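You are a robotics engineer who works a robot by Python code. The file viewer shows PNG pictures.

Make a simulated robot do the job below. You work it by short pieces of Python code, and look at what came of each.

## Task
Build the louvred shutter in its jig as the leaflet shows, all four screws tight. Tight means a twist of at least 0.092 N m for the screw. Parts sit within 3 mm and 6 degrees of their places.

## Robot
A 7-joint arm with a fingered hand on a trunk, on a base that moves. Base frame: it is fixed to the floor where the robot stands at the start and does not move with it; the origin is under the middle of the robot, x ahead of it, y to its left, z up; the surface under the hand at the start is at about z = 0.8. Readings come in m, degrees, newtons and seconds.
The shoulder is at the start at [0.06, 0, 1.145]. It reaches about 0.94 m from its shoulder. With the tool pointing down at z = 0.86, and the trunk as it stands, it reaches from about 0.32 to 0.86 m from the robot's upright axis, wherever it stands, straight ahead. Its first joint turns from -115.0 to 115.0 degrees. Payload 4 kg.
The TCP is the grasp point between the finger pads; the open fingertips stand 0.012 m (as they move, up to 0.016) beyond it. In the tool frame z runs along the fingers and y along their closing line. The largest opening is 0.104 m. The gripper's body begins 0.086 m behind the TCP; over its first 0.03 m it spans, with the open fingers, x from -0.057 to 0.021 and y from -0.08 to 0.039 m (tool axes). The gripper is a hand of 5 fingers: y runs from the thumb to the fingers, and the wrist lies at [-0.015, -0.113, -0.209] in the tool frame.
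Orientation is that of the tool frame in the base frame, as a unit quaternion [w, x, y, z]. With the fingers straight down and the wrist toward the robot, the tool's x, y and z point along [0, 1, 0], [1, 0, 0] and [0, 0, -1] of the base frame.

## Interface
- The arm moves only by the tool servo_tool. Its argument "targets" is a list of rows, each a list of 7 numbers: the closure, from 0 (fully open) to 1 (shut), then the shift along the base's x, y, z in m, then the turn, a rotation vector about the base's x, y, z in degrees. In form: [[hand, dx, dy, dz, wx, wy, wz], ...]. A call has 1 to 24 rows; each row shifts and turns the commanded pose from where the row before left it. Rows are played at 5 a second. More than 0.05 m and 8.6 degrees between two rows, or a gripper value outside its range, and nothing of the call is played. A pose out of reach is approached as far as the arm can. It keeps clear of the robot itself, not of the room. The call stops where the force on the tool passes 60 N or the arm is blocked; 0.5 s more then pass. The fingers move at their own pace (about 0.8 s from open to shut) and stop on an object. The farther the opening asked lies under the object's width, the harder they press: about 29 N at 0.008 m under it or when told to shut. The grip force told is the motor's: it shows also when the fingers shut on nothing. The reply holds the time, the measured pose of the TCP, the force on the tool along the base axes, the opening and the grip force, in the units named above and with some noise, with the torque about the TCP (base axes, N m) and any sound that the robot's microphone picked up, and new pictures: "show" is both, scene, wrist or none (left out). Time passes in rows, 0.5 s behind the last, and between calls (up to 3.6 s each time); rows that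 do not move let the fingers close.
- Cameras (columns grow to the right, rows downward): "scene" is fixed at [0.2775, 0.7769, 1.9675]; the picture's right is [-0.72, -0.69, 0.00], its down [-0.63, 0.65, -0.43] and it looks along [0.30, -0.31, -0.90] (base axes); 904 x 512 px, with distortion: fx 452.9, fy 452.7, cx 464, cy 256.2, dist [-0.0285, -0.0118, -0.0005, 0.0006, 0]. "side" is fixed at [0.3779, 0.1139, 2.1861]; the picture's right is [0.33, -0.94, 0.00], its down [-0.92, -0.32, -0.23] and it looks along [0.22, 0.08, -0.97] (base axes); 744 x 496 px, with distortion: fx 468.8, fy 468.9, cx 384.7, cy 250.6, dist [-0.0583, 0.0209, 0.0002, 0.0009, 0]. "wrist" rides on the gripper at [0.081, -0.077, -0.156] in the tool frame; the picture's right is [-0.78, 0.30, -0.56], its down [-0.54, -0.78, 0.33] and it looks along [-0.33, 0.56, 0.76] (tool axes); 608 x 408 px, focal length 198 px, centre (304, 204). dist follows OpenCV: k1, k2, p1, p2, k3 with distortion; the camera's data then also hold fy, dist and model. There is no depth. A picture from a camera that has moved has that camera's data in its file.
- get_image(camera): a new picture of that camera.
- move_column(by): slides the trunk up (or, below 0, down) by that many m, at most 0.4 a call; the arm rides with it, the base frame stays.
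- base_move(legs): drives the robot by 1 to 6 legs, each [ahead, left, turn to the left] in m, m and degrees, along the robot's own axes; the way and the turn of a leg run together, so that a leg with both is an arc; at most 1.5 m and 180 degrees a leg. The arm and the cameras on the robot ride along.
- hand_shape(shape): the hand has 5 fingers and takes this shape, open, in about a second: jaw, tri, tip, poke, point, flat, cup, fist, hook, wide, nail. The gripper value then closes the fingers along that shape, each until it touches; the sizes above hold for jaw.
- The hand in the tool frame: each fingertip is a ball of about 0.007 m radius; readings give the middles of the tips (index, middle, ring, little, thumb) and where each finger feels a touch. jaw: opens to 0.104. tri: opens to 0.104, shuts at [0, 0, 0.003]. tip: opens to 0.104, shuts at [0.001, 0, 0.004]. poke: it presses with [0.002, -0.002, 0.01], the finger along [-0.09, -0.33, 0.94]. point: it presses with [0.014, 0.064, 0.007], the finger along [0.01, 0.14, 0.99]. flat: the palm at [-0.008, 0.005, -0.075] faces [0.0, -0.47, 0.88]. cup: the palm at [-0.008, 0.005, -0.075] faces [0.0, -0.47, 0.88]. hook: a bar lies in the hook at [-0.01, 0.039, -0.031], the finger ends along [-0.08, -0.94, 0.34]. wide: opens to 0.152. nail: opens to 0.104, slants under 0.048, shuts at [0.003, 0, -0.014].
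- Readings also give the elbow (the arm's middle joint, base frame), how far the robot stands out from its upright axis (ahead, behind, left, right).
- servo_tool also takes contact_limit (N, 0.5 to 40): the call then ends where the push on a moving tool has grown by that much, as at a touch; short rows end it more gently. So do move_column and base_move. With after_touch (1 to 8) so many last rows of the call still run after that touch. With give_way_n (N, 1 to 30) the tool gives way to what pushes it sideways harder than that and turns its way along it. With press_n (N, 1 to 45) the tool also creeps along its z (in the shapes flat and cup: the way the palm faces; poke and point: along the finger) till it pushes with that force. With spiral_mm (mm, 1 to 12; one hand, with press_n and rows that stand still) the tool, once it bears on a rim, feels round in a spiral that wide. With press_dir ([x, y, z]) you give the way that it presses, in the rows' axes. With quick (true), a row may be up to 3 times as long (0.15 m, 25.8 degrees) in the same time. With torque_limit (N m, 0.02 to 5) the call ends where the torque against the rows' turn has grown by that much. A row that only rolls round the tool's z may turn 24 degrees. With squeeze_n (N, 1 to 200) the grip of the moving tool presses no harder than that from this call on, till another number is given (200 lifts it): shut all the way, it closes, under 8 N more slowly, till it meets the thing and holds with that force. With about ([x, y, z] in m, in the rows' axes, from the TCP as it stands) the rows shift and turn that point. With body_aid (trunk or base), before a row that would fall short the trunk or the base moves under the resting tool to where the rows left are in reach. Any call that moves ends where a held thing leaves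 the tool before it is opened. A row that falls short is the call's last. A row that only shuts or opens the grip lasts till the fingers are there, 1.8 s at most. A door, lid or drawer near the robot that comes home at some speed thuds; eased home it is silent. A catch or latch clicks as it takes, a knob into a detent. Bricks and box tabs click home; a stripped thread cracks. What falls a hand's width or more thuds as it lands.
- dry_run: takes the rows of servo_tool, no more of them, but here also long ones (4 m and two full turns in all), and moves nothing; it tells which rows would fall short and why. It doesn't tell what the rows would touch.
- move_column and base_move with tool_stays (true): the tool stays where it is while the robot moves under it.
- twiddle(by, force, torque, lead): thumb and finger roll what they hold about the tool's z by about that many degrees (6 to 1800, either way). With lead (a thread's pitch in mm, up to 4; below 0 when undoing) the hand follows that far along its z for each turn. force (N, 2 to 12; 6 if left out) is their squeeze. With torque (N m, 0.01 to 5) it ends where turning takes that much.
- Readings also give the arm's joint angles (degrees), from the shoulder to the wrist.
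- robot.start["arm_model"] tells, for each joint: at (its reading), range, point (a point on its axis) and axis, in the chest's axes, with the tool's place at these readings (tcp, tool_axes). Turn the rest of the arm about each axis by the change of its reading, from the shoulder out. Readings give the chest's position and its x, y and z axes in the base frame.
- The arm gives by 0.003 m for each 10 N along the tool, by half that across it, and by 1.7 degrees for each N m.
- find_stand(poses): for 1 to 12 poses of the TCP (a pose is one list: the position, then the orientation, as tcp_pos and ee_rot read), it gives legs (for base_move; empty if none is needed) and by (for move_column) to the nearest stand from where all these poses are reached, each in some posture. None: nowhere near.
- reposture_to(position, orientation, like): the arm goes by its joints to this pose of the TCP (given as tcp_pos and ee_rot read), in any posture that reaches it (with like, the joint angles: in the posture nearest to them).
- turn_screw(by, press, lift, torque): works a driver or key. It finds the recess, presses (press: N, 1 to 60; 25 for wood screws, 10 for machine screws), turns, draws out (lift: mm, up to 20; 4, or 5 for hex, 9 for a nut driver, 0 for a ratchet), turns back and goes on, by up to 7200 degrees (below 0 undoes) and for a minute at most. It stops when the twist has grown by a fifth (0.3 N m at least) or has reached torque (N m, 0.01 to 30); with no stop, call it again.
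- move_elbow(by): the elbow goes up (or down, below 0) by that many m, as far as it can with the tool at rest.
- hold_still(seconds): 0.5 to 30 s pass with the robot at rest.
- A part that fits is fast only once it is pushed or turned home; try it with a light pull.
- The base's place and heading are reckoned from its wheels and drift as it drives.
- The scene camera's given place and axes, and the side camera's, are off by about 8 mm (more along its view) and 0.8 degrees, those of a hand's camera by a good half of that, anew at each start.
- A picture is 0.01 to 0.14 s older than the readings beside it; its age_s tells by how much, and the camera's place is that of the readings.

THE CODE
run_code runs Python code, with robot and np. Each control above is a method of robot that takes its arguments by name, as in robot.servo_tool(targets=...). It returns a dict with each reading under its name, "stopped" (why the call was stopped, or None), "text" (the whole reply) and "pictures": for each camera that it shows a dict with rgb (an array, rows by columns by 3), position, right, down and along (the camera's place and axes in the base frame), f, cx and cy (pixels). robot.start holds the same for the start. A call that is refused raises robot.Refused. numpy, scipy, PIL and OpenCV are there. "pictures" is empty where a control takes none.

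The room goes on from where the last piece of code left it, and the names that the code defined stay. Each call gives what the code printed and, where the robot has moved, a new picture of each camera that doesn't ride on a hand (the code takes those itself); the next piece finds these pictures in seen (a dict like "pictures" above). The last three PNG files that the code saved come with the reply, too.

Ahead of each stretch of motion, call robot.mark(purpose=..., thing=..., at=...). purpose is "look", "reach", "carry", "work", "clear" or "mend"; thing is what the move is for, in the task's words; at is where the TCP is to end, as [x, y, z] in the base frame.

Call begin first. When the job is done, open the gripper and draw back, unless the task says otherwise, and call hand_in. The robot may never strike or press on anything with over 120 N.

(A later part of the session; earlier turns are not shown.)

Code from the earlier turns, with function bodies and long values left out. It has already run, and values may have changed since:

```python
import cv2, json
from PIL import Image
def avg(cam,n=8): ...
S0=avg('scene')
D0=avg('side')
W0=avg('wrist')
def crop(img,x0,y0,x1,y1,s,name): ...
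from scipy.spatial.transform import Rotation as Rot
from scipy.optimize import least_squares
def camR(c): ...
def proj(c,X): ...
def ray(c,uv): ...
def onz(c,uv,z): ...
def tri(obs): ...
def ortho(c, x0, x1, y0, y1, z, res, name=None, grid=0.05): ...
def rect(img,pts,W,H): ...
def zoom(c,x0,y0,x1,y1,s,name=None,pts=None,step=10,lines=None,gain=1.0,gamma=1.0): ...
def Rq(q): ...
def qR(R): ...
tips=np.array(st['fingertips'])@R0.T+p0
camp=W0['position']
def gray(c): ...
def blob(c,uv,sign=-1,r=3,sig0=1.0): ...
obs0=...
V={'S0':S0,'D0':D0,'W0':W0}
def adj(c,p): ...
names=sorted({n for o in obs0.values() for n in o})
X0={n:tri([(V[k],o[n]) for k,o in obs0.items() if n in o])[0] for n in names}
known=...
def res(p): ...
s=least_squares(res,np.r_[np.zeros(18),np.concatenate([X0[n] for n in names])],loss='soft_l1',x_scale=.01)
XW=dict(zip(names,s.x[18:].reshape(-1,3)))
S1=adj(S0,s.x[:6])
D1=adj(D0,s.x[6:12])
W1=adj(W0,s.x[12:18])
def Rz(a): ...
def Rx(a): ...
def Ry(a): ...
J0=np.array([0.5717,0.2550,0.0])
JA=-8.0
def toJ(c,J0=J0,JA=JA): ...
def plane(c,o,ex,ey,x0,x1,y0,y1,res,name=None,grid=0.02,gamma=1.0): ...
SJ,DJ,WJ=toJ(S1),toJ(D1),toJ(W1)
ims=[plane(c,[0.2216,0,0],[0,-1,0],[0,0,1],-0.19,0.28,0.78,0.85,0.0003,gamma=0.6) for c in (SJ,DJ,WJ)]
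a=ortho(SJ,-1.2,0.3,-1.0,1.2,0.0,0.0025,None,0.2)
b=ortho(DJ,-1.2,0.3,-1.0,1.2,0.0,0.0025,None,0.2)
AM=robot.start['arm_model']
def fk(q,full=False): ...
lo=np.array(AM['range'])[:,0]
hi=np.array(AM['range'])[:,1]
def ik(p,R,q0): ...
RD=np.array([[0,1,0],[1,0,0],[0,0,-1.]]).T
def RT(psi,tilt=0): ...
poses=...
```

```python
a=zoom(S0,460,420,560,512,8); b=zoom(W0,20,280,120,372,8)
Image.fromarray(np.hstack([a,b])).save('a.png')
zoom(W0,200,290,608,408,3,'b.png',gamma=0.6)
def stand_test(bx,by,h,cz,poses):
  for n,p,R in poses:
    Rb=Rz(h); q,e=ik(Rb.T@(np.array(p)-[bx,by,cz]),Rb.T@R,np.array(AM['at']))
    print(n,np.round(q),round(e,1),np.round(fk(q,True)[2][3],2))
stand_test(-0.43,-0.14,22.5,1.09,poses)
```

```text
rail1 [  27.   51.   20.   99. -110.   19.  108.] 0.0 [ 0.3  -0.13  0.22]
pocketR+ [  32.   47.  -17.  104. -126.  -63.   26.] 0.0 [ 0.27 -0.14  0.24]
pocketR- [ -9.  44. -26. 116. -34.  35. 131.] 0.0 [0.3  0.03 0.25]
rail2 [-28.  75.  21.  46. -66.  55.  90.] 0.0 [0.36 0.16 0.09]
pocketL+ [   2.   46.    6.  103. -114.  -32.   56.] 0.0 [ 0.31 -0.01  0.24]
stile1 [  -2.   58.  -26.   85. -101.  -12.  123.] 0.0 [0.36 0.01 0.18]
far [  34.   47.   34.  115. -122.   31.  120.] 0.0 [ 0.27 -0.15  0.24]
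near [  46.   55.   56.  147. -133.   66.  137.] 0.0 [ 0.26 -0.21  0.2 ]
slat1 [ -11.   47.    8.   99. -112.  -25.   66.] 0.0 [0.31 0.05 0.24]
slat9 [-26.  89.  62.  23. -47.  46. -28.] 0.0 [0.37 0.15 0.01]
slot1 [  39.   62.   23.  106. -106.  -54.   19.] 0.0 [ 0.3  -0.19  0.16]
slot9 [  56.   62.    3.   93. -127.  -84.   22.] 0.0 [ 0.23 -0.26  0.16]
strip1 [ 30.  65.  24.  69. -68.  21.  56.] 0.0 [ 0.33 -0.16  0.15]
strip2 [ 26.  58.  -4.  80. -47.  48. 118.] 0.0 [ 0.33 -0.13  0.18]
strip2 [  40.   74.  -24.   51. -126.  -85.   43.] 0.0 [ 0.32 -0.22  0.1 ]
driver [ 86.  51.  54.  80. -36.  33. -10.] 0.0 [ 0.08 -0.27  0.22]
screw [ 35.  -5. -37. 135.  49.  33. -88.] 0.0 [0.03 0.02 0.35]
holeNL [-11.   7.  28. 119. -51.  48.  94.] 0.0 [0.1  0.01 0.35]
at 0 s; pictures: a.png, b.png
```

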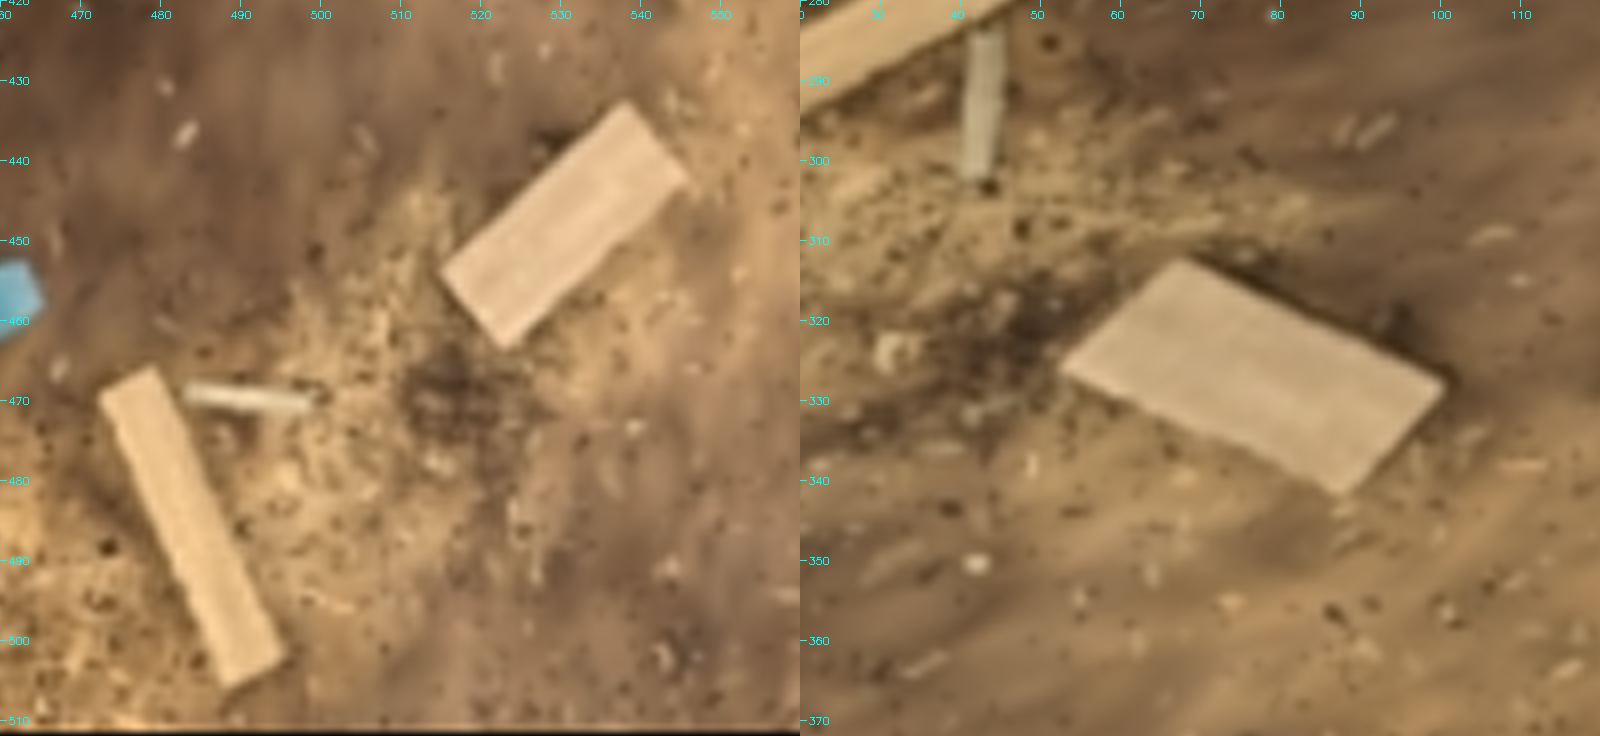

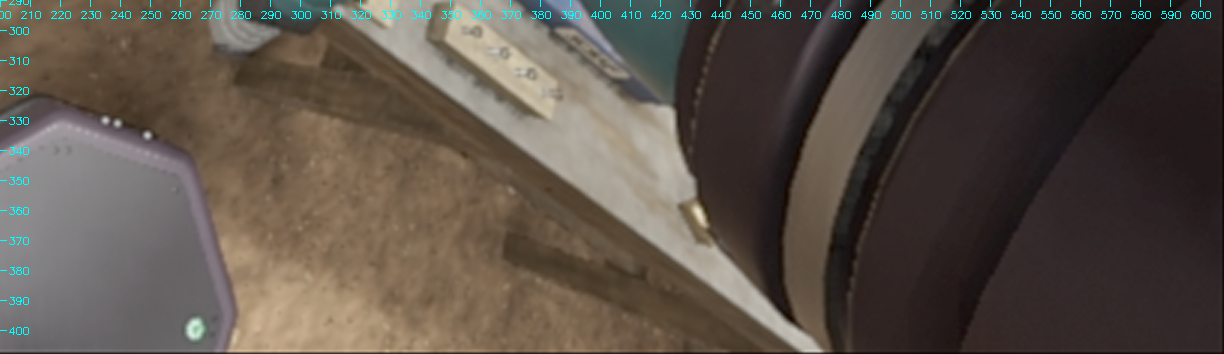

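```python
LOG=[]
RL=robot.start
def upd(r,show=True):
    global RL
    RL=r; LOG.append({k:v for k,v in r.items() if k!='pictures'})
    if show:
        print('t',r.get('time'),'stop',r.get('stopped'),'p',r.get('tcp_pos'),'F',r.get('ft_force'),'T',r.get('torque'),'op',r.get('opening'),'gf',r.get('grasp_force'),'q',r.get('joint angles'))
        known_keys={'stopped','text','time','tcp_pos','ee_rot','ft_force','torque','opening','grasp_force','shape','fingertips','joint angles','elbow','trunk travel left (down, up)','robot x, y, heading','stands out','chest position','chest axes','pictures'}
        ex={k:v for k,v in r.items() if k not in known_keys}
        if ex: print('  ',ex)
    return r
def JtoB(p): return Rz(JA)@np.array(p,float)+J0
robot.mark(purpose='reach',thing='left rail of the shutter',at=[float(v) for v in JtoB([-0.121,0.297,1.0475])])
r=upd(robot.base_move(legs=[[0.054,0.329,-8.0]]))
print(r['text'])
Wa=avg('wrist')
zoom(Wa,0,0,608,408,2.5,'a.png',step=20)
```

```text
t 2.6 stop None p [0.4923, 0.569, 1.0461] F [0.1, 0.0, -0.2] T [0.03, -0.04, -0.03] op 0.1035 gf 0.1 q [-23.8, 15.8, 34.1, 117.2, -62.0, 44.6, 99.7]
time: 2.6
tcp_pos: [0.4923, 0.569, 1.0461]
ee_rot: [0.0, 0.753, 0.658, -0.003]
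ft_force: [0.1, 0.0, -0.2]
torque: [0.03, -0.04, -0.03]
opening: 0.1035
grasp_force: 0.1
shape: jaw
fingertips: [[0.0061, 0.0588, 0.0031], [-0.0108, 0.0597, 0.0044], [-0.028, 0.0592, -0.0003], [-0.043, 0.0576, -0.0189], [0.0006, -0.0591, 0.0018]]
joint angles: [-23.8, 15.8, 34.1, 117.2, -62.0, 44.6, 99.7]
elbow: [0.2296, 0.3445, 1.4805]
trunk travel left (down, up): [-0.725, 0.265]
robot x, y, heading: [0.0762, 0.3257, -7.7]
stands out: [0.454, 0.276, 0.334, 0.276]
chest position: [0.0773, 0.3271, 1.1457]
chest axes: [[0.9908, -0.1353, -0.0008], [0.1353, 0.9908, -0.0016], [0.001, 0.0014, 1.0]]
at 3 s; pictures: scene, side, a.png
```

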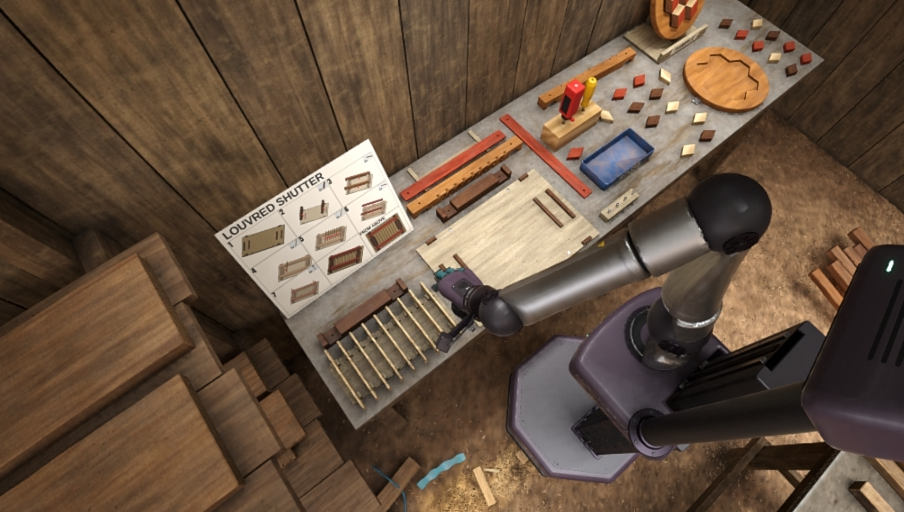

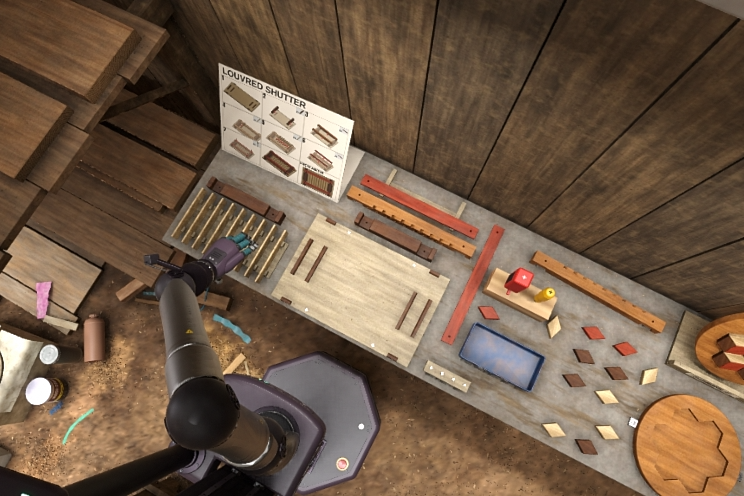

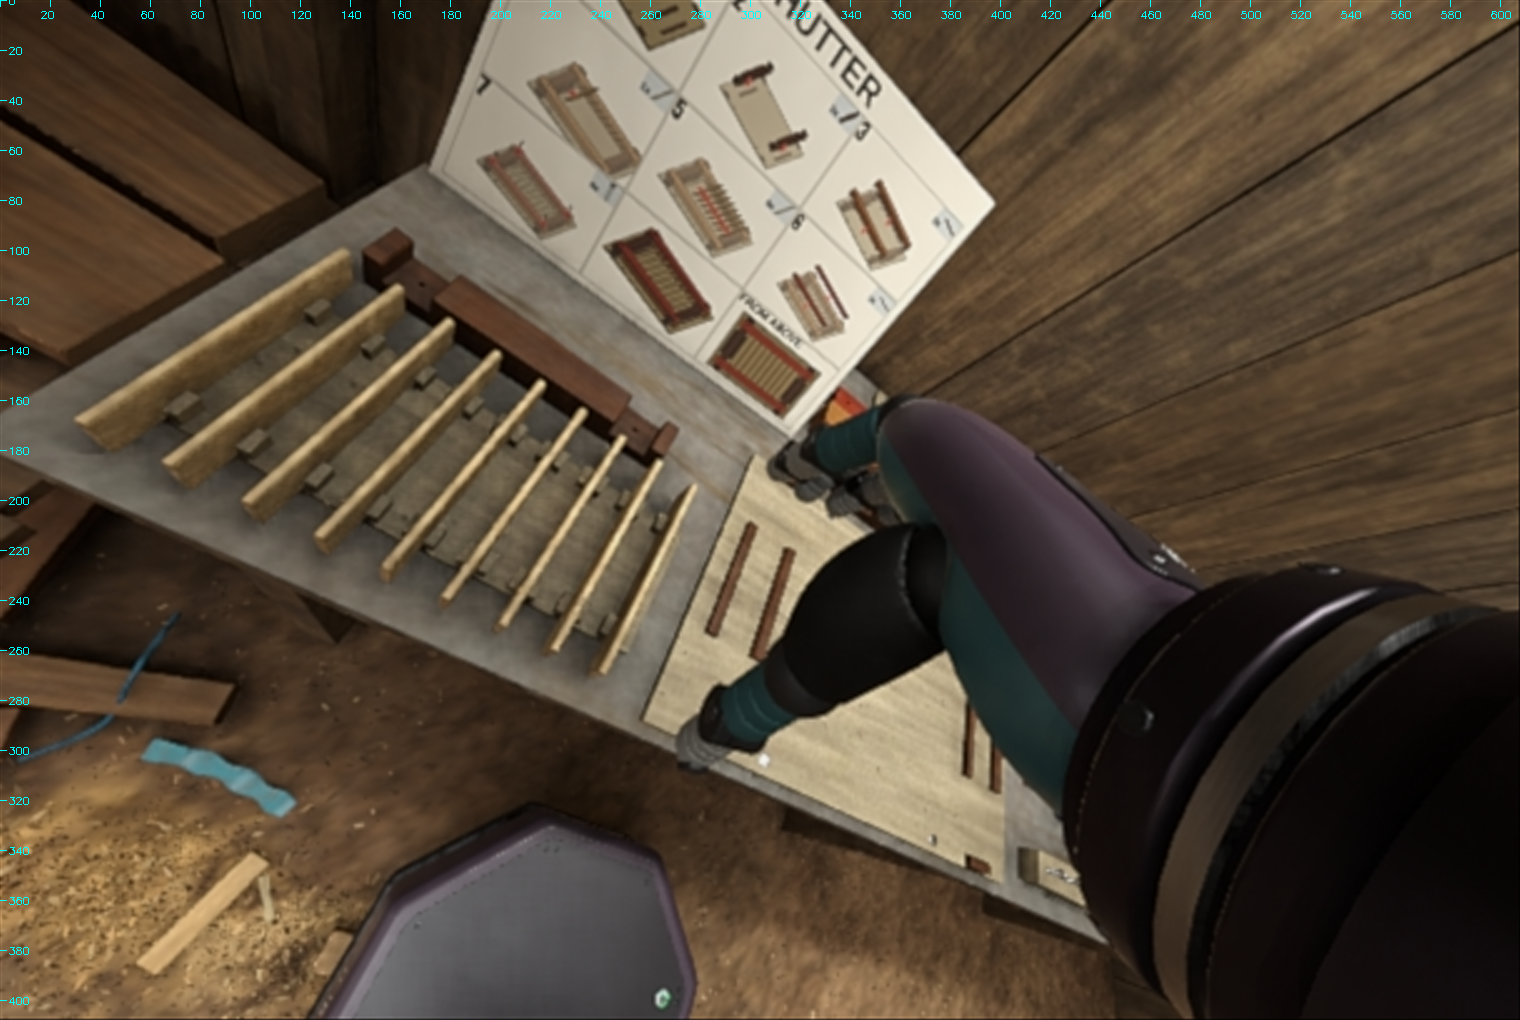

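```python
from scipy.spatial.transform import Slerp
VIEWS={}
def snap(name,n=6):
    c=avg('wrist',n); c['rd']={k:v for k,v in RL.items() if k not in('pictures','text')}; c['stand']=STAND
    VIEWS[name]=c; return c
STAND='A'
Wa['rd']={k:v for k,v in RL.items() if k not in('pictures','text')}; Wa['stand']='A'; VIEWS['a']=Wa
W0['rd']={k:v for k,v in robot.start.items() if k not in('pictures','text')}; W0['stand']='0'; VIEWS['0']=W0
def JtoB(p): return Rz(JA)@np.array(p,float)+J0
def BtoJ(p): return Rz(JA).T@(np.array(p,float)-J0)
def meas(r=None):
    r=r or RL; return np.array(r['tcp_pos'],float),Rq(r['ee_rot'])
def measJ(r=None):
    p,R=meas(r); return BtoJ(p),Rz(JA).T@R
CMD=meas(); GRIP=0.0
def mark(purpose,thing,pJ): robot.mark(purpose=purpose,thing=thing,at=[round(float(v),4) for v in JtoB(pJ)])
def plan(wps,v=0.2,w=38,blend=0.04,start=None,nmin=2,ease=True):
    # wps: list of (pJ,RJ,grip); returns rows
    p0,R0=start or CMD
    P=[p0]+[JtoB(x[0]) for x in wps]; Rs=[R0]+[Rz(JA)@x[1] for x in wps]
    G=[GRIP]
    for x in wps: G.append(G[-1] if len(x)<3 or x[2] is None else x[2])
    T=[0]
    for i in range(1,len(P)):
        T.append(T[-1]+max(np.linalg.norm(P[i]-P[i-1])/v,np.degrees(Rot.from_matrix(Rs[i]@Rs[i-1].T).magnitude())/w,1e-3))
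    T=np.array(T); P=np.array(P); sl=Slerp(T,Rot.from_matrix(np.array(Rs)))
    def pos(t):
        for i in range(1,len(T)-1):
            la=np.linalg.norm(P[i]-P[i-1]); lb=np.linalg.norm(P[i+1]-P[i])
            if la<1e-6 or lb<1e-6: continue
            d=min(blend,0.45*la,0.45*lb); ta=(T[i]-T[i-1])*d/la; tb=(T[i+1]-T[i])*d/lb
            if d>0 and T[i]-ta<t<T[i]+tb:
                s=(t-T[i]+ta)/(ta+tb); A=P[i]+(P[i-1]-P[i])*d/la; B=P[i]+(P[i+1]-P[i])*d/lb
                return (1-s)**2*A+2*s*(1-s)*P[i]+s*s*B
        return np.array([np.interp(t,T,P[:,k]) for k in range(3)])
    n=max(nmin,int(np.ceil(T[-1]/0.2+(1.6 if ease else 0))))
    while True:
        wt=np.ones(n)
        if ease and n>=3:
            wt[0]=0.5; wt[-1]=0.35
            if n>=5: wt[-2]=0.7; wt[1]=0.9
        ts=np.minimum(np.cumsum(wt)/wt.sum()*T[-1],T[-1])
        rows=[];pp,Rp=p0,R0
        for t in ts:
            p=pos(t);R=sl(t).as_matrix()
            rows.append([float(np.interp(t,T,G))]+list(map(float,p-pp))+list(map(float,np.degrees(Rot.from_matrix(R@Rp.T).as_rotvec())))); pp,Rp=p,R
        a=np.array(rows)
        if np.linalg.norm(a[:,1:4],axis=1).max()<0.0495 and np.linalg.norm(a[:,4:],axis=1).max()<8.5: return rows
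        n+=1
def play(rows,show=True,**kw):
    global CMD,GRIP
    nch=int(np.ceil(len(rows)/24)); k=int(np.ceil(len(rows)/nch))
    for i in range(0,len(rows),k):
        ch=rows[i:i+k]
        r=upd(robot.servo_tool(targets=ch,**kw),show)
        p,R=CMD
        for x in ch: p=p+np.array(x[1:4]); R=Rot.from_rotvec(np.radians(x[4:7])).as_matrix()@R
        CMD=(p,R); GRIP=ch[-1][0]
        if r['stopped'] or any(a in kw for a in('press_n','give_way_n','about')):
            CMD=meas(r)
            if r['stopped']: break
    if show: status()
    return r
def status():
    p,R=measJ(); pm,Rm=meas()
    print('   J',np.round(p*1000,1),'rot',np.round(Rot.from_matrix(R@RD.T).as_euler('zyx',degrees=True),2),'meas-cmd',np.round(Rz(JA).T@(pm-CMD[0])*1000,1),np.round(Rz(JA).T@np.degrees(Rot.from_matrix(Rm@CMD[1].T).as_rotvec()),2))
def go(wps,v=0.2,w=38,blend=0.04,nmin=2,ease=True,**kw): return play(plan(wps,v,w,blend,nmin=nmin,ease=ease),**kw)
def cl(op): return float(np.clip(1-op/0.104,0,1))
mark('reach','left rail',[0.075,0.449,0.93])
r=go([([0.06,0.449,0.95],RT(0),cl(0.06))])
print(r['text'])
c=snap('b'); zoom(c,0,0,608,408,2.5,'a.png',step=20)
for k,c in VIEWS.items():
    p,R=meas(c['rd']); print(k,np.round(R.T@(c['position']-p),4),np.round(camR(c)@R,4).ravel())
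```

```text
t 5.4 stop None p [0.6917, 0.6892, 0.9525] F [-0.2, -0.7, -0.7] T [0.03, -0.01, 0.0] op 0.0588 gf 0.1 q [-33.0, 56.4, 27.0, 69.6, -70.4, 49.9, 89.7]
   {"joints allow a turn about the tool's z of": [60.0, -130.0]}
   J [ 58.4 446.7 952.5] rot [-0.35 -0.06  0.25] meas-cmd [-1.6 -2.3  2.5] [ 0.25 -0.06 -0.35]
time: 5.4
tcp_pos: [0.6917, 0.6892, 0.9525]
ee_rot: [-0.001, 0.757, 0.654, 0.002]
ft_force: [-0.2, -0.7, -0.7]
torque: [0.03, -0.01, 0.0]
opening: 0.0588
grasp_force: 0.1
shape: jaw
fingertips: [[0.0058, 0.0373, 0.004], [-0.0111, 0.0373, 0.0035], [-0.0268, 0.039, -0.0003], [-0.0431, 0.0403, -0.0116], [-0.0002, -0.0369, 0.0036]]
joint angles: [-33.0, 56.4, 27.0, 69.6, -70.4, 49.9, 89.7]
elbow: [0.4016, 0.4432, 1.3399]
joints allow a turn about the tool's z of: [60.0, -130.0]
trunk travel left (down, up): [-0.725, 0.265]
robot x, y, heading: [0.0763, 0.3258, -7.7]
stands out: [0.629, 0.276, 0.475, 0.276]
chest position: [0.0789, 0.3268, 1.1437]
chest axes: [[0.9908, -0.1353, -0.0016], [0.1353, 0.9908, -0.002], [0.0019, 0.0018, 1.0]]
a [ 0.0792 -0.0779 -0.1568] [-0.7775  0.2944 -0.5559 -0.5334 -0.7769  0.3345 -0.3333  0.5565  0.761 ]
0 [ 0.0808 -0.0784 -0.155 ] [-0.776   0.2955 -0.5571 -0.5348 -0.7767  0.3329 -0.3343  0.5564  0.7608]
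b [ 0.0815 -0.0763 -0.1557] [-0.7761  0.2953 -0.5572 -0.5349 -0.7763  0.3336 -0.334   0.5569  0.7604]
at 5 s; pictures: scene, side, a.png
```

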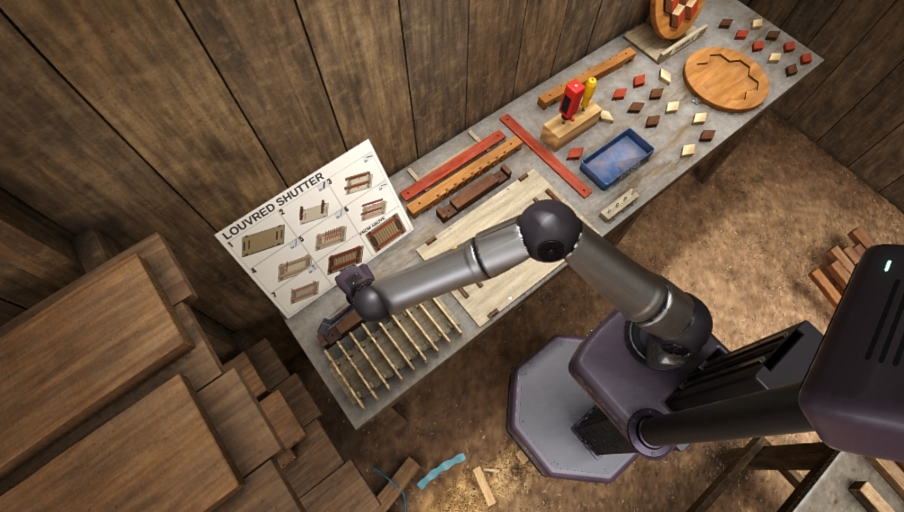

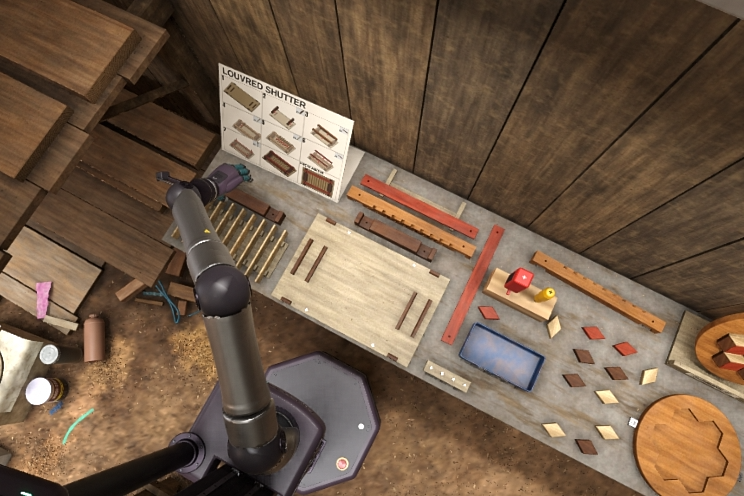

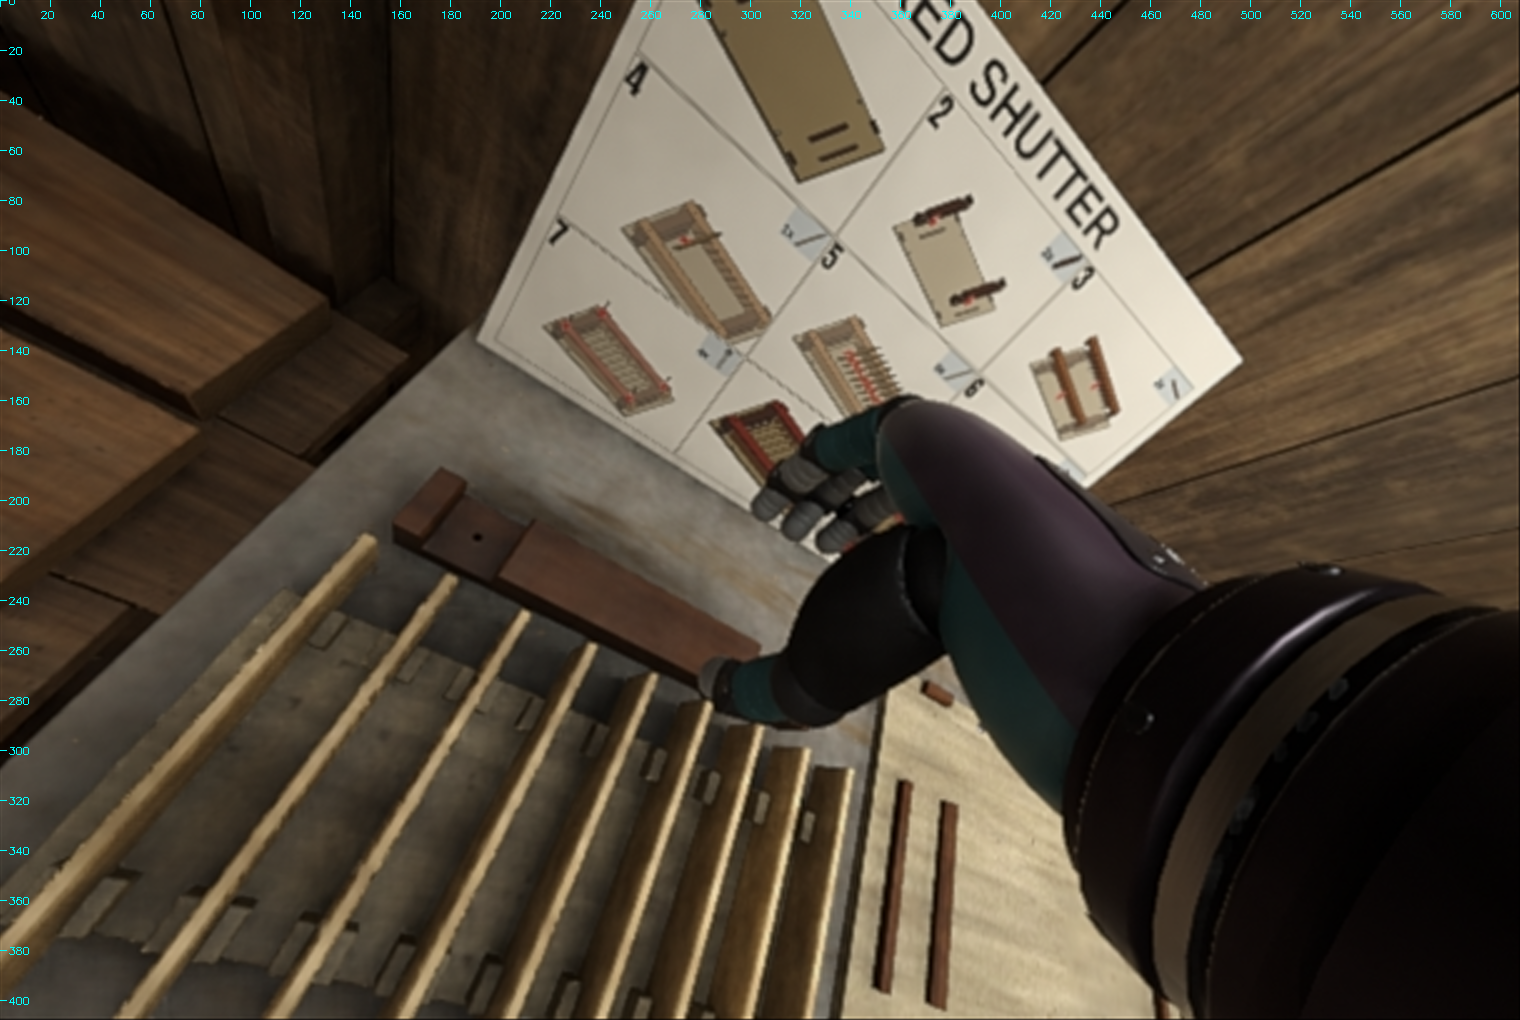

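```python
src = r'''
import numpy as np, cv2
from scipy.ndimage import map_coordinates, gaussian_filter
# ---- shapes: (edges Nx2x3, boxes Mx2x3, points dict) in the object's frame, mm
def boxE(lo,hi,bottom=True):
    x0,y0,z0=lo;x1,y1,z1=hi
    c=[(x0,y0),(x1,y0),(x1,y1),(x0,y1)];E=[]
    for i in range(4):
        a,b=c[i],c[(i+1)%4]
        E.append([a+(z1,),b+(z1,)]);E.append([a+(z0,),a+(z1,)])
        if bottom:E.append([a+(z0,),b+(z0,)])
    return E
def prismE(poly,w):
    E=[]
    for i in range(len(poly)):
        a,b=poly[i],poly[(i+1)%len(poly)]
        E+=[[(-w/2,)+a,(-w/2,)+b],[(w/2,)+a,(w/2,)+b],[(-w/2,)+a,(w/2,)+a]]
    return E
def shape(kind,P):
    B=[];E=[];pts={}
    if kind=='jig':
        h=P['zj']-P['zt']; g=P['gh']
        B.append([(-P['jw'],-P['jl'],-h),(P['jw'],P['jl'],0)]);E+=boxE(*B[-1])
        for s in(1,-1):
            for t in(1,-1):
                y0=s*P['hy']+t*P['gg'];y1=y0+t*P['gw']
                B.append([(-P['gl'],min(y0,y1),0),(P['gl'],max(y0,y1),g)]);E+=boxE(*B[-1])
                x0=t*P['sx'];x1=x0+t*P['gw']
                B.append([(min(x0,x1),s*P['hy']-P['sl'],0),(max(x0,x1),s*P['hy']+P['sl'],g)]);E+=boxE(*B[-1])
                pts['FN'[t<0]+'LR'[s<0]]=(t*P['jsx'],s*P['jsy'],0.3)
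    elif kind=='rail':
        L,w,h,n,d,c=P['rL']/2,P['rW'],P['rH'],P['rN']/2,P['rD'],P['hx']
        E=prismE([(-L,0),(L,0),(L,h),(c+n,h),(c+n,d),(c-n,d),(c-n,h),(n-c,h),(n-c,d),(-c-n,d),(-c-n,h),(-L,h)],w)
        B=[[(-w/2,-L,0),(w/2,L,d)],[(-w/2,-L,0),(w/2,-c-n,h)],[(-w/2,n-c,0),(w/2,c-n,h)],[(-w/2,c+n,0),(w/2,L,h)]]
        pts={'L':(0,c,d),'R':(0,-c,d)}
    elif kind=='stile':
        L,w,h,n,d,c=P['sL']/2,P['sW'],P['sH'],P['sN']/2,P['sD'],P['hy']
        E=prismE([(-L,h),(L,h),(L,0),(c+n,0),(c+n,d),(c-n,d),(c-n,0),(n-c,0),(n-c,d),(-c-n,d),(-c-n,0),(-L,0)],w)
        B=[[(-w/2,-L,d),(w/2,L,h)],[(-w/2,-L,0),(w/2,-c-n,h)],[(-w/2,n-c,0),(w/2,c-n,h)],[(-w/2,c+n,0),(w/2,L,h)]]
        pts={'L':(0,c,h),'R':(0,-c,h)}
    elif kind=='strip':
        B=[[(-P['cW']/2,-P['cL']/2,0),(P['cW']/2,P['cL']/2,P['cH'])]];E=boxE(*B[0])
        pts={'L':(0,P['hy'],P['cH']),'R':(0,-P['hy'],P['cH'])}
    elif kind=='slat':   # origin: middle of the top edge, long axis x
        B=[[(-P['lL']/2,-P['lT']/2,-P['lW']),(P['lL']/2,P['lT']/2,0)]];E=boxE(*B[0])
    elif kind=='block':
        B=[[(-P['bW']/2,-P['bL']/2,0),(P['bW']/2,P['bL']/2,P['bH'])]];E=boxE(*B[0])
    elif kind=='stand':
        B=[[(-P['tW']/2,-P['tL']/2,0),(P['tW']/2,P['tL']/2,P['tH'])]];E=boxE(*B[0])
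    else: return EXTRA[kind](P)
    return np.array(E,float),np.array(B,float),{k:np.array(v,float) for k,v in pts.items()}
def opose(o,P):
    # o: instance name; pose in J (mm)
    z0=P.get(OBJ[o].get('on'),0.0)
    g=lambda k:P.get(o+'.'+k,0.0)
    R=Rz(g('a'))@Ry(g('ry'))@Rx(g('rx'))
    return np.array([g('x'),g('y'),z0+g('z')]),R
def vcam(v,P):
    # camera of view v in J, mm
    c=VIEWS[v]; M=camR(c); U,_,Vt=np.linalg.svd(M); M=U@Vt; pos=np.array(c['position'])*1000
    k=c.get('cam','w'); d=np.array([P.get(k+'.'+a,0.0) for a in('x','y','z','rx','ry','rz')])
    dR=Rot.from_rotvec(np.radians(d[3:])).as_matrix()
    if k=='w':
        Rt=M.T@MOUNT_R; pos=pos+Rt@d[:3]; M=MOUNT_R@dR.T@Rt.T
    else:
        pos=pos+d[:3]; M=M@dR.T
    s=c['stand']; R=Rz(P[s+'.a'])
    pos=R.T@(pos-np.array([P[s+'.x'],P[s+'.y'],P.get(s+'.z',0.0)])); M=M@R
    e=np.array([P.get('v'+v+'.'+a,0.0) for a in('x','y','z','rx','ry','rz')])
    if e.any(): pos=pos+e[:3]; M=M@Rot.from_rotvec(np.radians(e[3:])).as_matrix().T
    o={kk:c[kk] for kk in('f','cx','cy','fy','dist','rgb','f32') if kk in c}
    o.update(position=pos,right=M[0],down=M[1],along=M[2])
    o['cx']=o['cx']+P.get(k+'.cx',0.0); o['cy']=o['cy']+P.get(k+'.cy',0.0); o['f']=o['f']+P.get(k+'.f',0.0)
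    if 'fy' in o:o['fy']=o['fy']+P.get(k+'.f',0.0)
    return o
def vtcp(v,P):
    c=VIEWS[v]; M=camR(c); U,_,Vt=np.linalg.svd(M); M=U@Vt; Rt=M.T@MOUNT_R
    p=np.array(c['position'])*1000-Rt@MOUNT_P
    s=c['stand']; R=Rz(P[s+'.a'])
    return R.T@(p-np.array([P[s+'.x'],P[s+'.y'],P.get(s+'.z',0.0)])),R.T@Rt
def vpose(o,v,P):
    p,R=opose(o,P)
    if OBJ[o].get('held'):
        pt,Rt=vtcp(VIEWS[v].get('tcpview',v),P); Rh=Rt@RD.T
        return pt+Rh@p,Rh@R
    return p,R
def occluded(X,C,v,P,objs):
    occ=np.zeros(len(X),bool)
    for o in objs:
        p,R=vpose(o,v,P); _,B,_=shape(OBJ[o]['kind'],P)
        a=(C-p)@R; b=(X-p)@R; d=b-a; d[np.abs(d)<1e-9]=1e-9
        for lo,hi in B:
            t0=(lo+.15-a)/d;t1=(hi-.15-a)/d
            tn=np.minimum(t0,t1).max(1);tf=np.maximum(t0,t1).min(1)
            occ|=(tn<tf)&(tn<1)&(tf>0)
    return occ
def samples(v,P,objs=None,sp=2.0,sep=2.5):
    c=vcam(v,P); H,W=c['rgb'].shape[:2]; allo=VIEWS[v]['objs']; S=[]
    for o in allo:
        E,B,_=shape(OBJ[o]['kind'],P); p,R=vpose(o,v,P); Ew=E@R.T+p
        for i,(a,b) in enumerate(Ew):
            if min((a-c['position'])@c['along'],(b-c['position'])@c['along'])<-1e9: continue
            t=np.linspace(0,1,41); X=a+t[:,None]*(b-a); ok=((X-c['position'])@c['along'])>25
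            if ok.sum()<2: continue
            uv=proj(c,X[ok]); l=np.r_[0,np.cumsum(np.minimum(np.linalg.norm(np.diff(uv,axis=0),axis=1),60))]
            if l[-1]<1: continue
            n=int(l[-1])+1; ll=(np.arange(n)+.5)/n*l[-1]; tt=np.interp(ll,l,t[ok])
            X=a+tt[:,None]*(b-a); uv=proj(c,X); tg=proj(c,X+(b-a)*1e-4)-uv; tg/=np.linalg.norm(tg,axis=1)[:,None]
            use=(np.arange(n)%int(sp)==0)&(ll>1.5)&(ll<l[-1]-1.5)
            S.append(np.c_[np.full(n,allo.index(o)),np.full(n,i),tt,uv,-tg[:,1],tg[:,0],X,use])
    if not S: return np.zeros((0,11)),np.zeros((0,11))
    S=np.vstack(S)
    S=S[(S[:,3]>5)&(S[:,3]<W-6)&(S[:,4]>5)&(S[:,4]<H-6)]
    S=S[~occluded(S[:,7:10],c['position'],v,P,allo)]
    m=VIEWS[v].get('mask')
    if m is not None: S=S[m[S[:,4].round().astype(int),S[:,3].round().astype(int)]==0]
    from scipy.spatial import cKDTree
    keep=S[:,10]>0
    if len(S):
        pr=cKDTree(S[:,3:5]).query_pairs(sep,output_type='ndarray')
        if len(pr):
            df=(S[pr[:,0],0]!=S[pr[:,1],0])|(S[pr[:,0],1]!=S[pr[:,1],1])
            keep[pr[df].ravel()]=False
    if objs is not None: keep&=np.isin(S[:,0],[allo.index(o) for o in objs if o in allo])
    return S[keep],S
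def measure(v,S,rng=2.5,thr=5):
    im=VIEWS[v].get('f32',VIEWS[v]['rgb']).astype(np.float32)
    s=np.arange(-rng-1,rng+1.01,.25); n=S[:,5:7]; t=np.c_[n[:,1],-n[:,0]]
    pr=0
    for k in(-1,0,1):
        q=S[:,None,3:5]+s[None,:,None]*n[:,None]+k*t[:,None]
        pr=pr+cv2.remap(im,q[...,0].astype(np.float32),q[...,1].astype(np.float32),cv2.INTER_CUBIC,borderMode=cv2.BORDER_REPLICATE)/3
    g=np.linalg.norm(pr[:,4:]-pr[:,:-4],axis=2)/np.sqrt(3); s=s[2:-2]
    g=gaussian_filter(g,(0,1.0),mode='nearest')
    i=np.argmax(g*np.exp(-s**2/(2*(1.2*rng)**2)),1); r=np.arange(len(S))
    for _ in range(3):
        i=np.clip(i,1,len(s)-2); i=i+np.argmax(np.c_[g[r,i-1],g[r,i],g[r,i+1]],1)-1
    ok=(i>0)&(i<len(s)-1); i=np.clip(i,1,len(s)-2)
    a,b,c=g[r,i-1],g[r,i],g[r,i+1]; off=s[i]+.25*.5*(a-c)/np.minimum(a-2*b+c,-1e-6)
    ok&=(b>thr)&(np.abs(off)<=rng)
    return off,b,ok
def fit(views,free,P,objs=None,rngs=(4,2.5,1.5),sep=2.5,verbose=True,extra=None,usepts=True,prior0=None):
    names=list(free); x0=np.array([(prior0 or {}).get(n,P.get(n,0.0)) for n in names]); sg=np.array([free[n] for n in names])
    x=np.array([P.get(n,0.0) for n in names])
    for rng in rngs:
        Q=dict(P);Q.update(zip(names,x)); D=[]
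        for v in views:
            S,_=samples(v,Q,objs,sep=sep)
            if len(S)==0: D.append(None); continue
            off,g,ok=measure(v,S,rng); S=S[ok];off=off[ok];g=g[ok]
            key=S[:,0]*1000+S[:,1]; _,inv,cnt=np.unique(key,return_inverse=True,return_counts=True)
            w=np.minimum(g/18,1)/0.5/np.sqrt(1+cnt[inv]/12.)
            D.append((S,S[:,3:5]+off[:,None]*S[:,5:7],w))
        def res(x,det=False):
            Q=dict(P);Q.update(zip(names,x)); out=[];sh={};info={}
            def shp(o):
                k=OBJ[o]['kind']
                if k not in sh: sh[k]=shape(k,Q)
                return sh[k]
            for v,d in zip(views,D):
                c=vcam(v,Q)
                if d is not None and len(d[0]):
                    S,uv,w=d; X=np.zeros((len(S),3))
                    for oi in np.unique(S[:,0]).astype(int):
                        o=VIEWS[v]['objs'][oi]; m=S[:,0]==oi; E=shp(o)[0][S[m,1].astype(int)]; p,R=vpose(o,v,Q)
                        X[m]=(E[:,0]+S[m,2:3]*(E[:,1]-E[:,0]))@R.T+p
                    e=((proj(c,X)-uv)*S[:,5:7]).sum(1); f=0.25*rng
                    out.append(w*np.sign(e)*f*np.sqrt(np.log1p((e/f)**2))); info[v]=(len(e),round(float(1.48*np.median(np.abs(e))),2))
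                if usepts:
                  for (o,n),(uv,s) in VIEWS[v].get('pts',{}).items():
                    if o=='tool':
                        p,R=vtcp(VIEWS[v].get('tcpview',v),Q); X=p+R@np.array(n)
                    elif o=='free': X=np.array([Q[n+'.x'],Q[n+'.y'],Q[n+'.z']])
                    else:
                        if objs is not None and o not in objs: continue
                        p,R=vpose(o,v,Q); X=p+R@shp(o)[2][n]
                    e=(proj(c,X)-uv)/s; out.append(np.sign(e)*2*np.sqrt(2*(np.sqrt(1+(e/2)**2)-1)))
                    if det and np.abs(e).max()>2.5: info[v,o,n]=np.round(e*s,2)
            out.append((x-x0)/sg)
            if extra: out.append(np.array(extra(Q),float))
            return info if det else np.concatenate(out)
        s=least_squares(lambda dx:res(x+dx),np.zeros(len(x)),diff_step=None,jac=lambda dx:numjac(res,x+dx),x_scale='jac',max_nfev=8); x=x+s.x
    Q=dict(P);Q.update(zip(names,map(float,x)))
    sd=np.sqrt(np.diag(np.linalg.inv(s.jac.T@s.jac)))
    if verbose:
        print(res(x,True)); print('  '.join('%s=%.2f(%.2f)'%(n,a,b) for n,a,b in zip(names,x,sd)))
    return Q
def numjac(f,x):
    f0=f(x); J=np.zeros((len(f0),len(x)))
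    for i in range(len(x)):
        y=x.copy();y[i]+=1e-4;J[:,i]=(f(y)-f0)/1e-4
    return J
def overlay(v,P,box=None,s=2.5,name=None,gamma=0.75,objs=None,dots=True):
    c=vcam(v,P);H,W=c['rgb'].shape[:2];box=box or(0,0,W,H)
    im=zoom(c,*box,s,step=20 if s<4 else 10,gamma=gamma)
    if dots:
        K,S=samples(v,P,objs)
        for A,col in((S[::2],(0,160,255)),(K,(0,255,0))):
            q=np.round((A[:,3:5]-box[:2])*s).astype(int); q=q[(q[:,0]>=0)&(q[:,1]>=0)&(q[:,0]<im.shape[1]-1)&(q[:,1]<im.shape[0]-1)]
            im[q[:,1],q[:,0]]=col
            if s>=2.5: im[q[:,1]+1,q[:,0]]=col; im[q[:,1],q[:,0]+1]=col
        for o in VIEWS[v]['objs']:
            p,R=vpose(o,v,P)
            for n,X in shape(OBJ[o]['kind'],P)[2].items():
                X=p+R@X
                if (X-c['position'])@c['along']>20:
                    u=(proj(c,X)-box[:2])*s; cv2.drawMarker(im,(int(round(u[0])),int(round(u[1]))),(255,0,255),cv2.MARKER_CROSS,7,1)
    if name: Image.fromarray(im).save(name)
    return im
'''
open('lib.py','w').write(src); EXTRA={}
exec(src)
Ms=[];Ps=[]
for k,c in VIEWS.items():
    p,R=meas(c['rd']); Ms.append(camR(c)@R); Ps.append(R.T@(c['position']-p)); print(k,c['position'],c['along'])
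U,_,Vt=np.linalg.svd(np.mean(Ms,0)); MOUNT_R=U@Vt; MOUNT_P=np.array([80.8,-77.3,-155.9])
P=dict(zt=797.,zj=807.5,gh=5.,jw=143.,jl=225.5,hy=175.7,hx=98.,gg=19.,gw=12.,gl=60.,sx=131.,sl=16.,jsx=132.5,jsy=110.4,
 rL=260.,rW=36.,rH=30.,rN=37.,rD=15.,sL=420.,sW=36.,sH=32.,sN=37.,sD=15.,cL=391.,cW=36.,cH=5.,lL=176.,lT=6.,lW=36.,bW=30.,bL=134.,bH=18.,tW=70.,tL=196.,tH=60.)
for s_ in('0','A'): P.update({s_+'.x':571.7,s_+'.y':255.0,s_+'.a':-8.0})
for k,xx in(('S',s.x[:6]),('D',s.x[6:12])):
    P.update(zip([k+'.'+a for a in('x','y','z','rx','ry','rz')],np.r_[xx[:3]*1000,np.degrees(xx[3:])]))
P.update(zip(['w.'+a for a in('x','y','z','rx','ry','rz')],np.r_[RD.T@s.x[12:15]*1000,np.degrees(RD.T@s.x[15:18])]))
OBJ={'jig':dict(kind='jig',on='zj')}
def addobj(n,kind,x,y,a=0.,z=0.,on='zt',**kw):
    OBJ[n]=dict(kind=kind,on=on,**kw); P.update({n+'.x':x,n+'.y':y,n+'.a':a,n+'.z':z})
addobj('r1','rail',183.4,-21);addobj('r2','rail',74.7,443);addobj('s1','stile',246.5,-41,-0.2);addobj('s2','stile',307.2,-627.6,-3.5)
addobj('c1','strip',305.7,-40.5,0,10.);addobj('c2','strip',167.2,-293.2,-89.2)
for i in range(9): addobj('l%d'%i,'slat',-40.,280.+37.2*i,0,40.)
addobj('blk','block',-112.,-337.);addobj('std','stand',187.,-421.)
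ALL=list(OBJ)
def handmask(op=0.104):
    m=np.zeros((408,608),np.uint8)
    cv2.fillPoly(m,[np.int32([(296,200),(304,178),(325,165),(360,154),(385,158),(485,226),(530,220),(608,240),(608,408),(460,408),(420,350),(418,328),(385,300),(372,268),(330,292),(305,305),(280,313),(266,303),(268,285),(275,262),(310,255),(318,232),(322,222),(300,215)])],1)
    return m
for k,c in VIEWS.items(): c['objs']=list(ALL); c['mask']=handmask()
S0.update(cam='S',stand='0',objs=list(ALL)); D0.update(cam='D',stand='0',objs=list(ALL)); VIEWS['S0']=S0; VIEWS['D0']=D0
m=np.zeros((512,904),np.uint8); cv2.fillPoly(m,[np.int32([(544,243),(552,222),(590,214),(904,100),(904,400),(580,295),(580,255)])],1); S0['mask']=m
m=np.zeros((496,744),np.uint8); cv2.fillPoly(m,[np.int32([(305,318),(322,307),(342,319),(330,496),(240,496)])],1); D0['mask']=m
mp={'r1L':('r1','L'),'r1R':('r1','R'),'r2L':('r2','L'),'r2R':('r2','R'),'s1L':('s1','L'),'s1R':('s1','R'),'s2L':('s2','L'),'s2R':('s2','R'),'c1L':('c1','L'),'c1R':('c1','R'),'c2F':('c2','L'),'c2N':('c2','R'),'jFL':('jig','FL'),'jFR':('jig','FR'),'jNL':('jig','NL'),'jNR':('jig','NR')}
for k,vn in(('S0','S0'),('D0','D0'),('W0','0')):
    VIEWS[vn]['pts']={mp[n]:(np.array(uv),0.2 if k!='W0' else 0.4) for n,uv in obs0[k].items() if n in mp}
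overlay('a',P,(0,60,440,380),3.5,'a.png'); overlay('b',P,(0,160,440,408),3.5,'b.png'); overlay('0',P,(0,0,400,340),3.5,'c.png')
```

```text
a [0.4264 0.6585 1.2028] [ 0.5034 -0.4079 -0.7617]
0 [0.3006 0.3773 1.2027] [ 0.5542 -0.3343 -0.7624]
b [0.6278 0.7803 1.1085] [ 0.5038 -0.4082 -0.7612]
at 5 s; pictures: a.png, b.png, c.png
```

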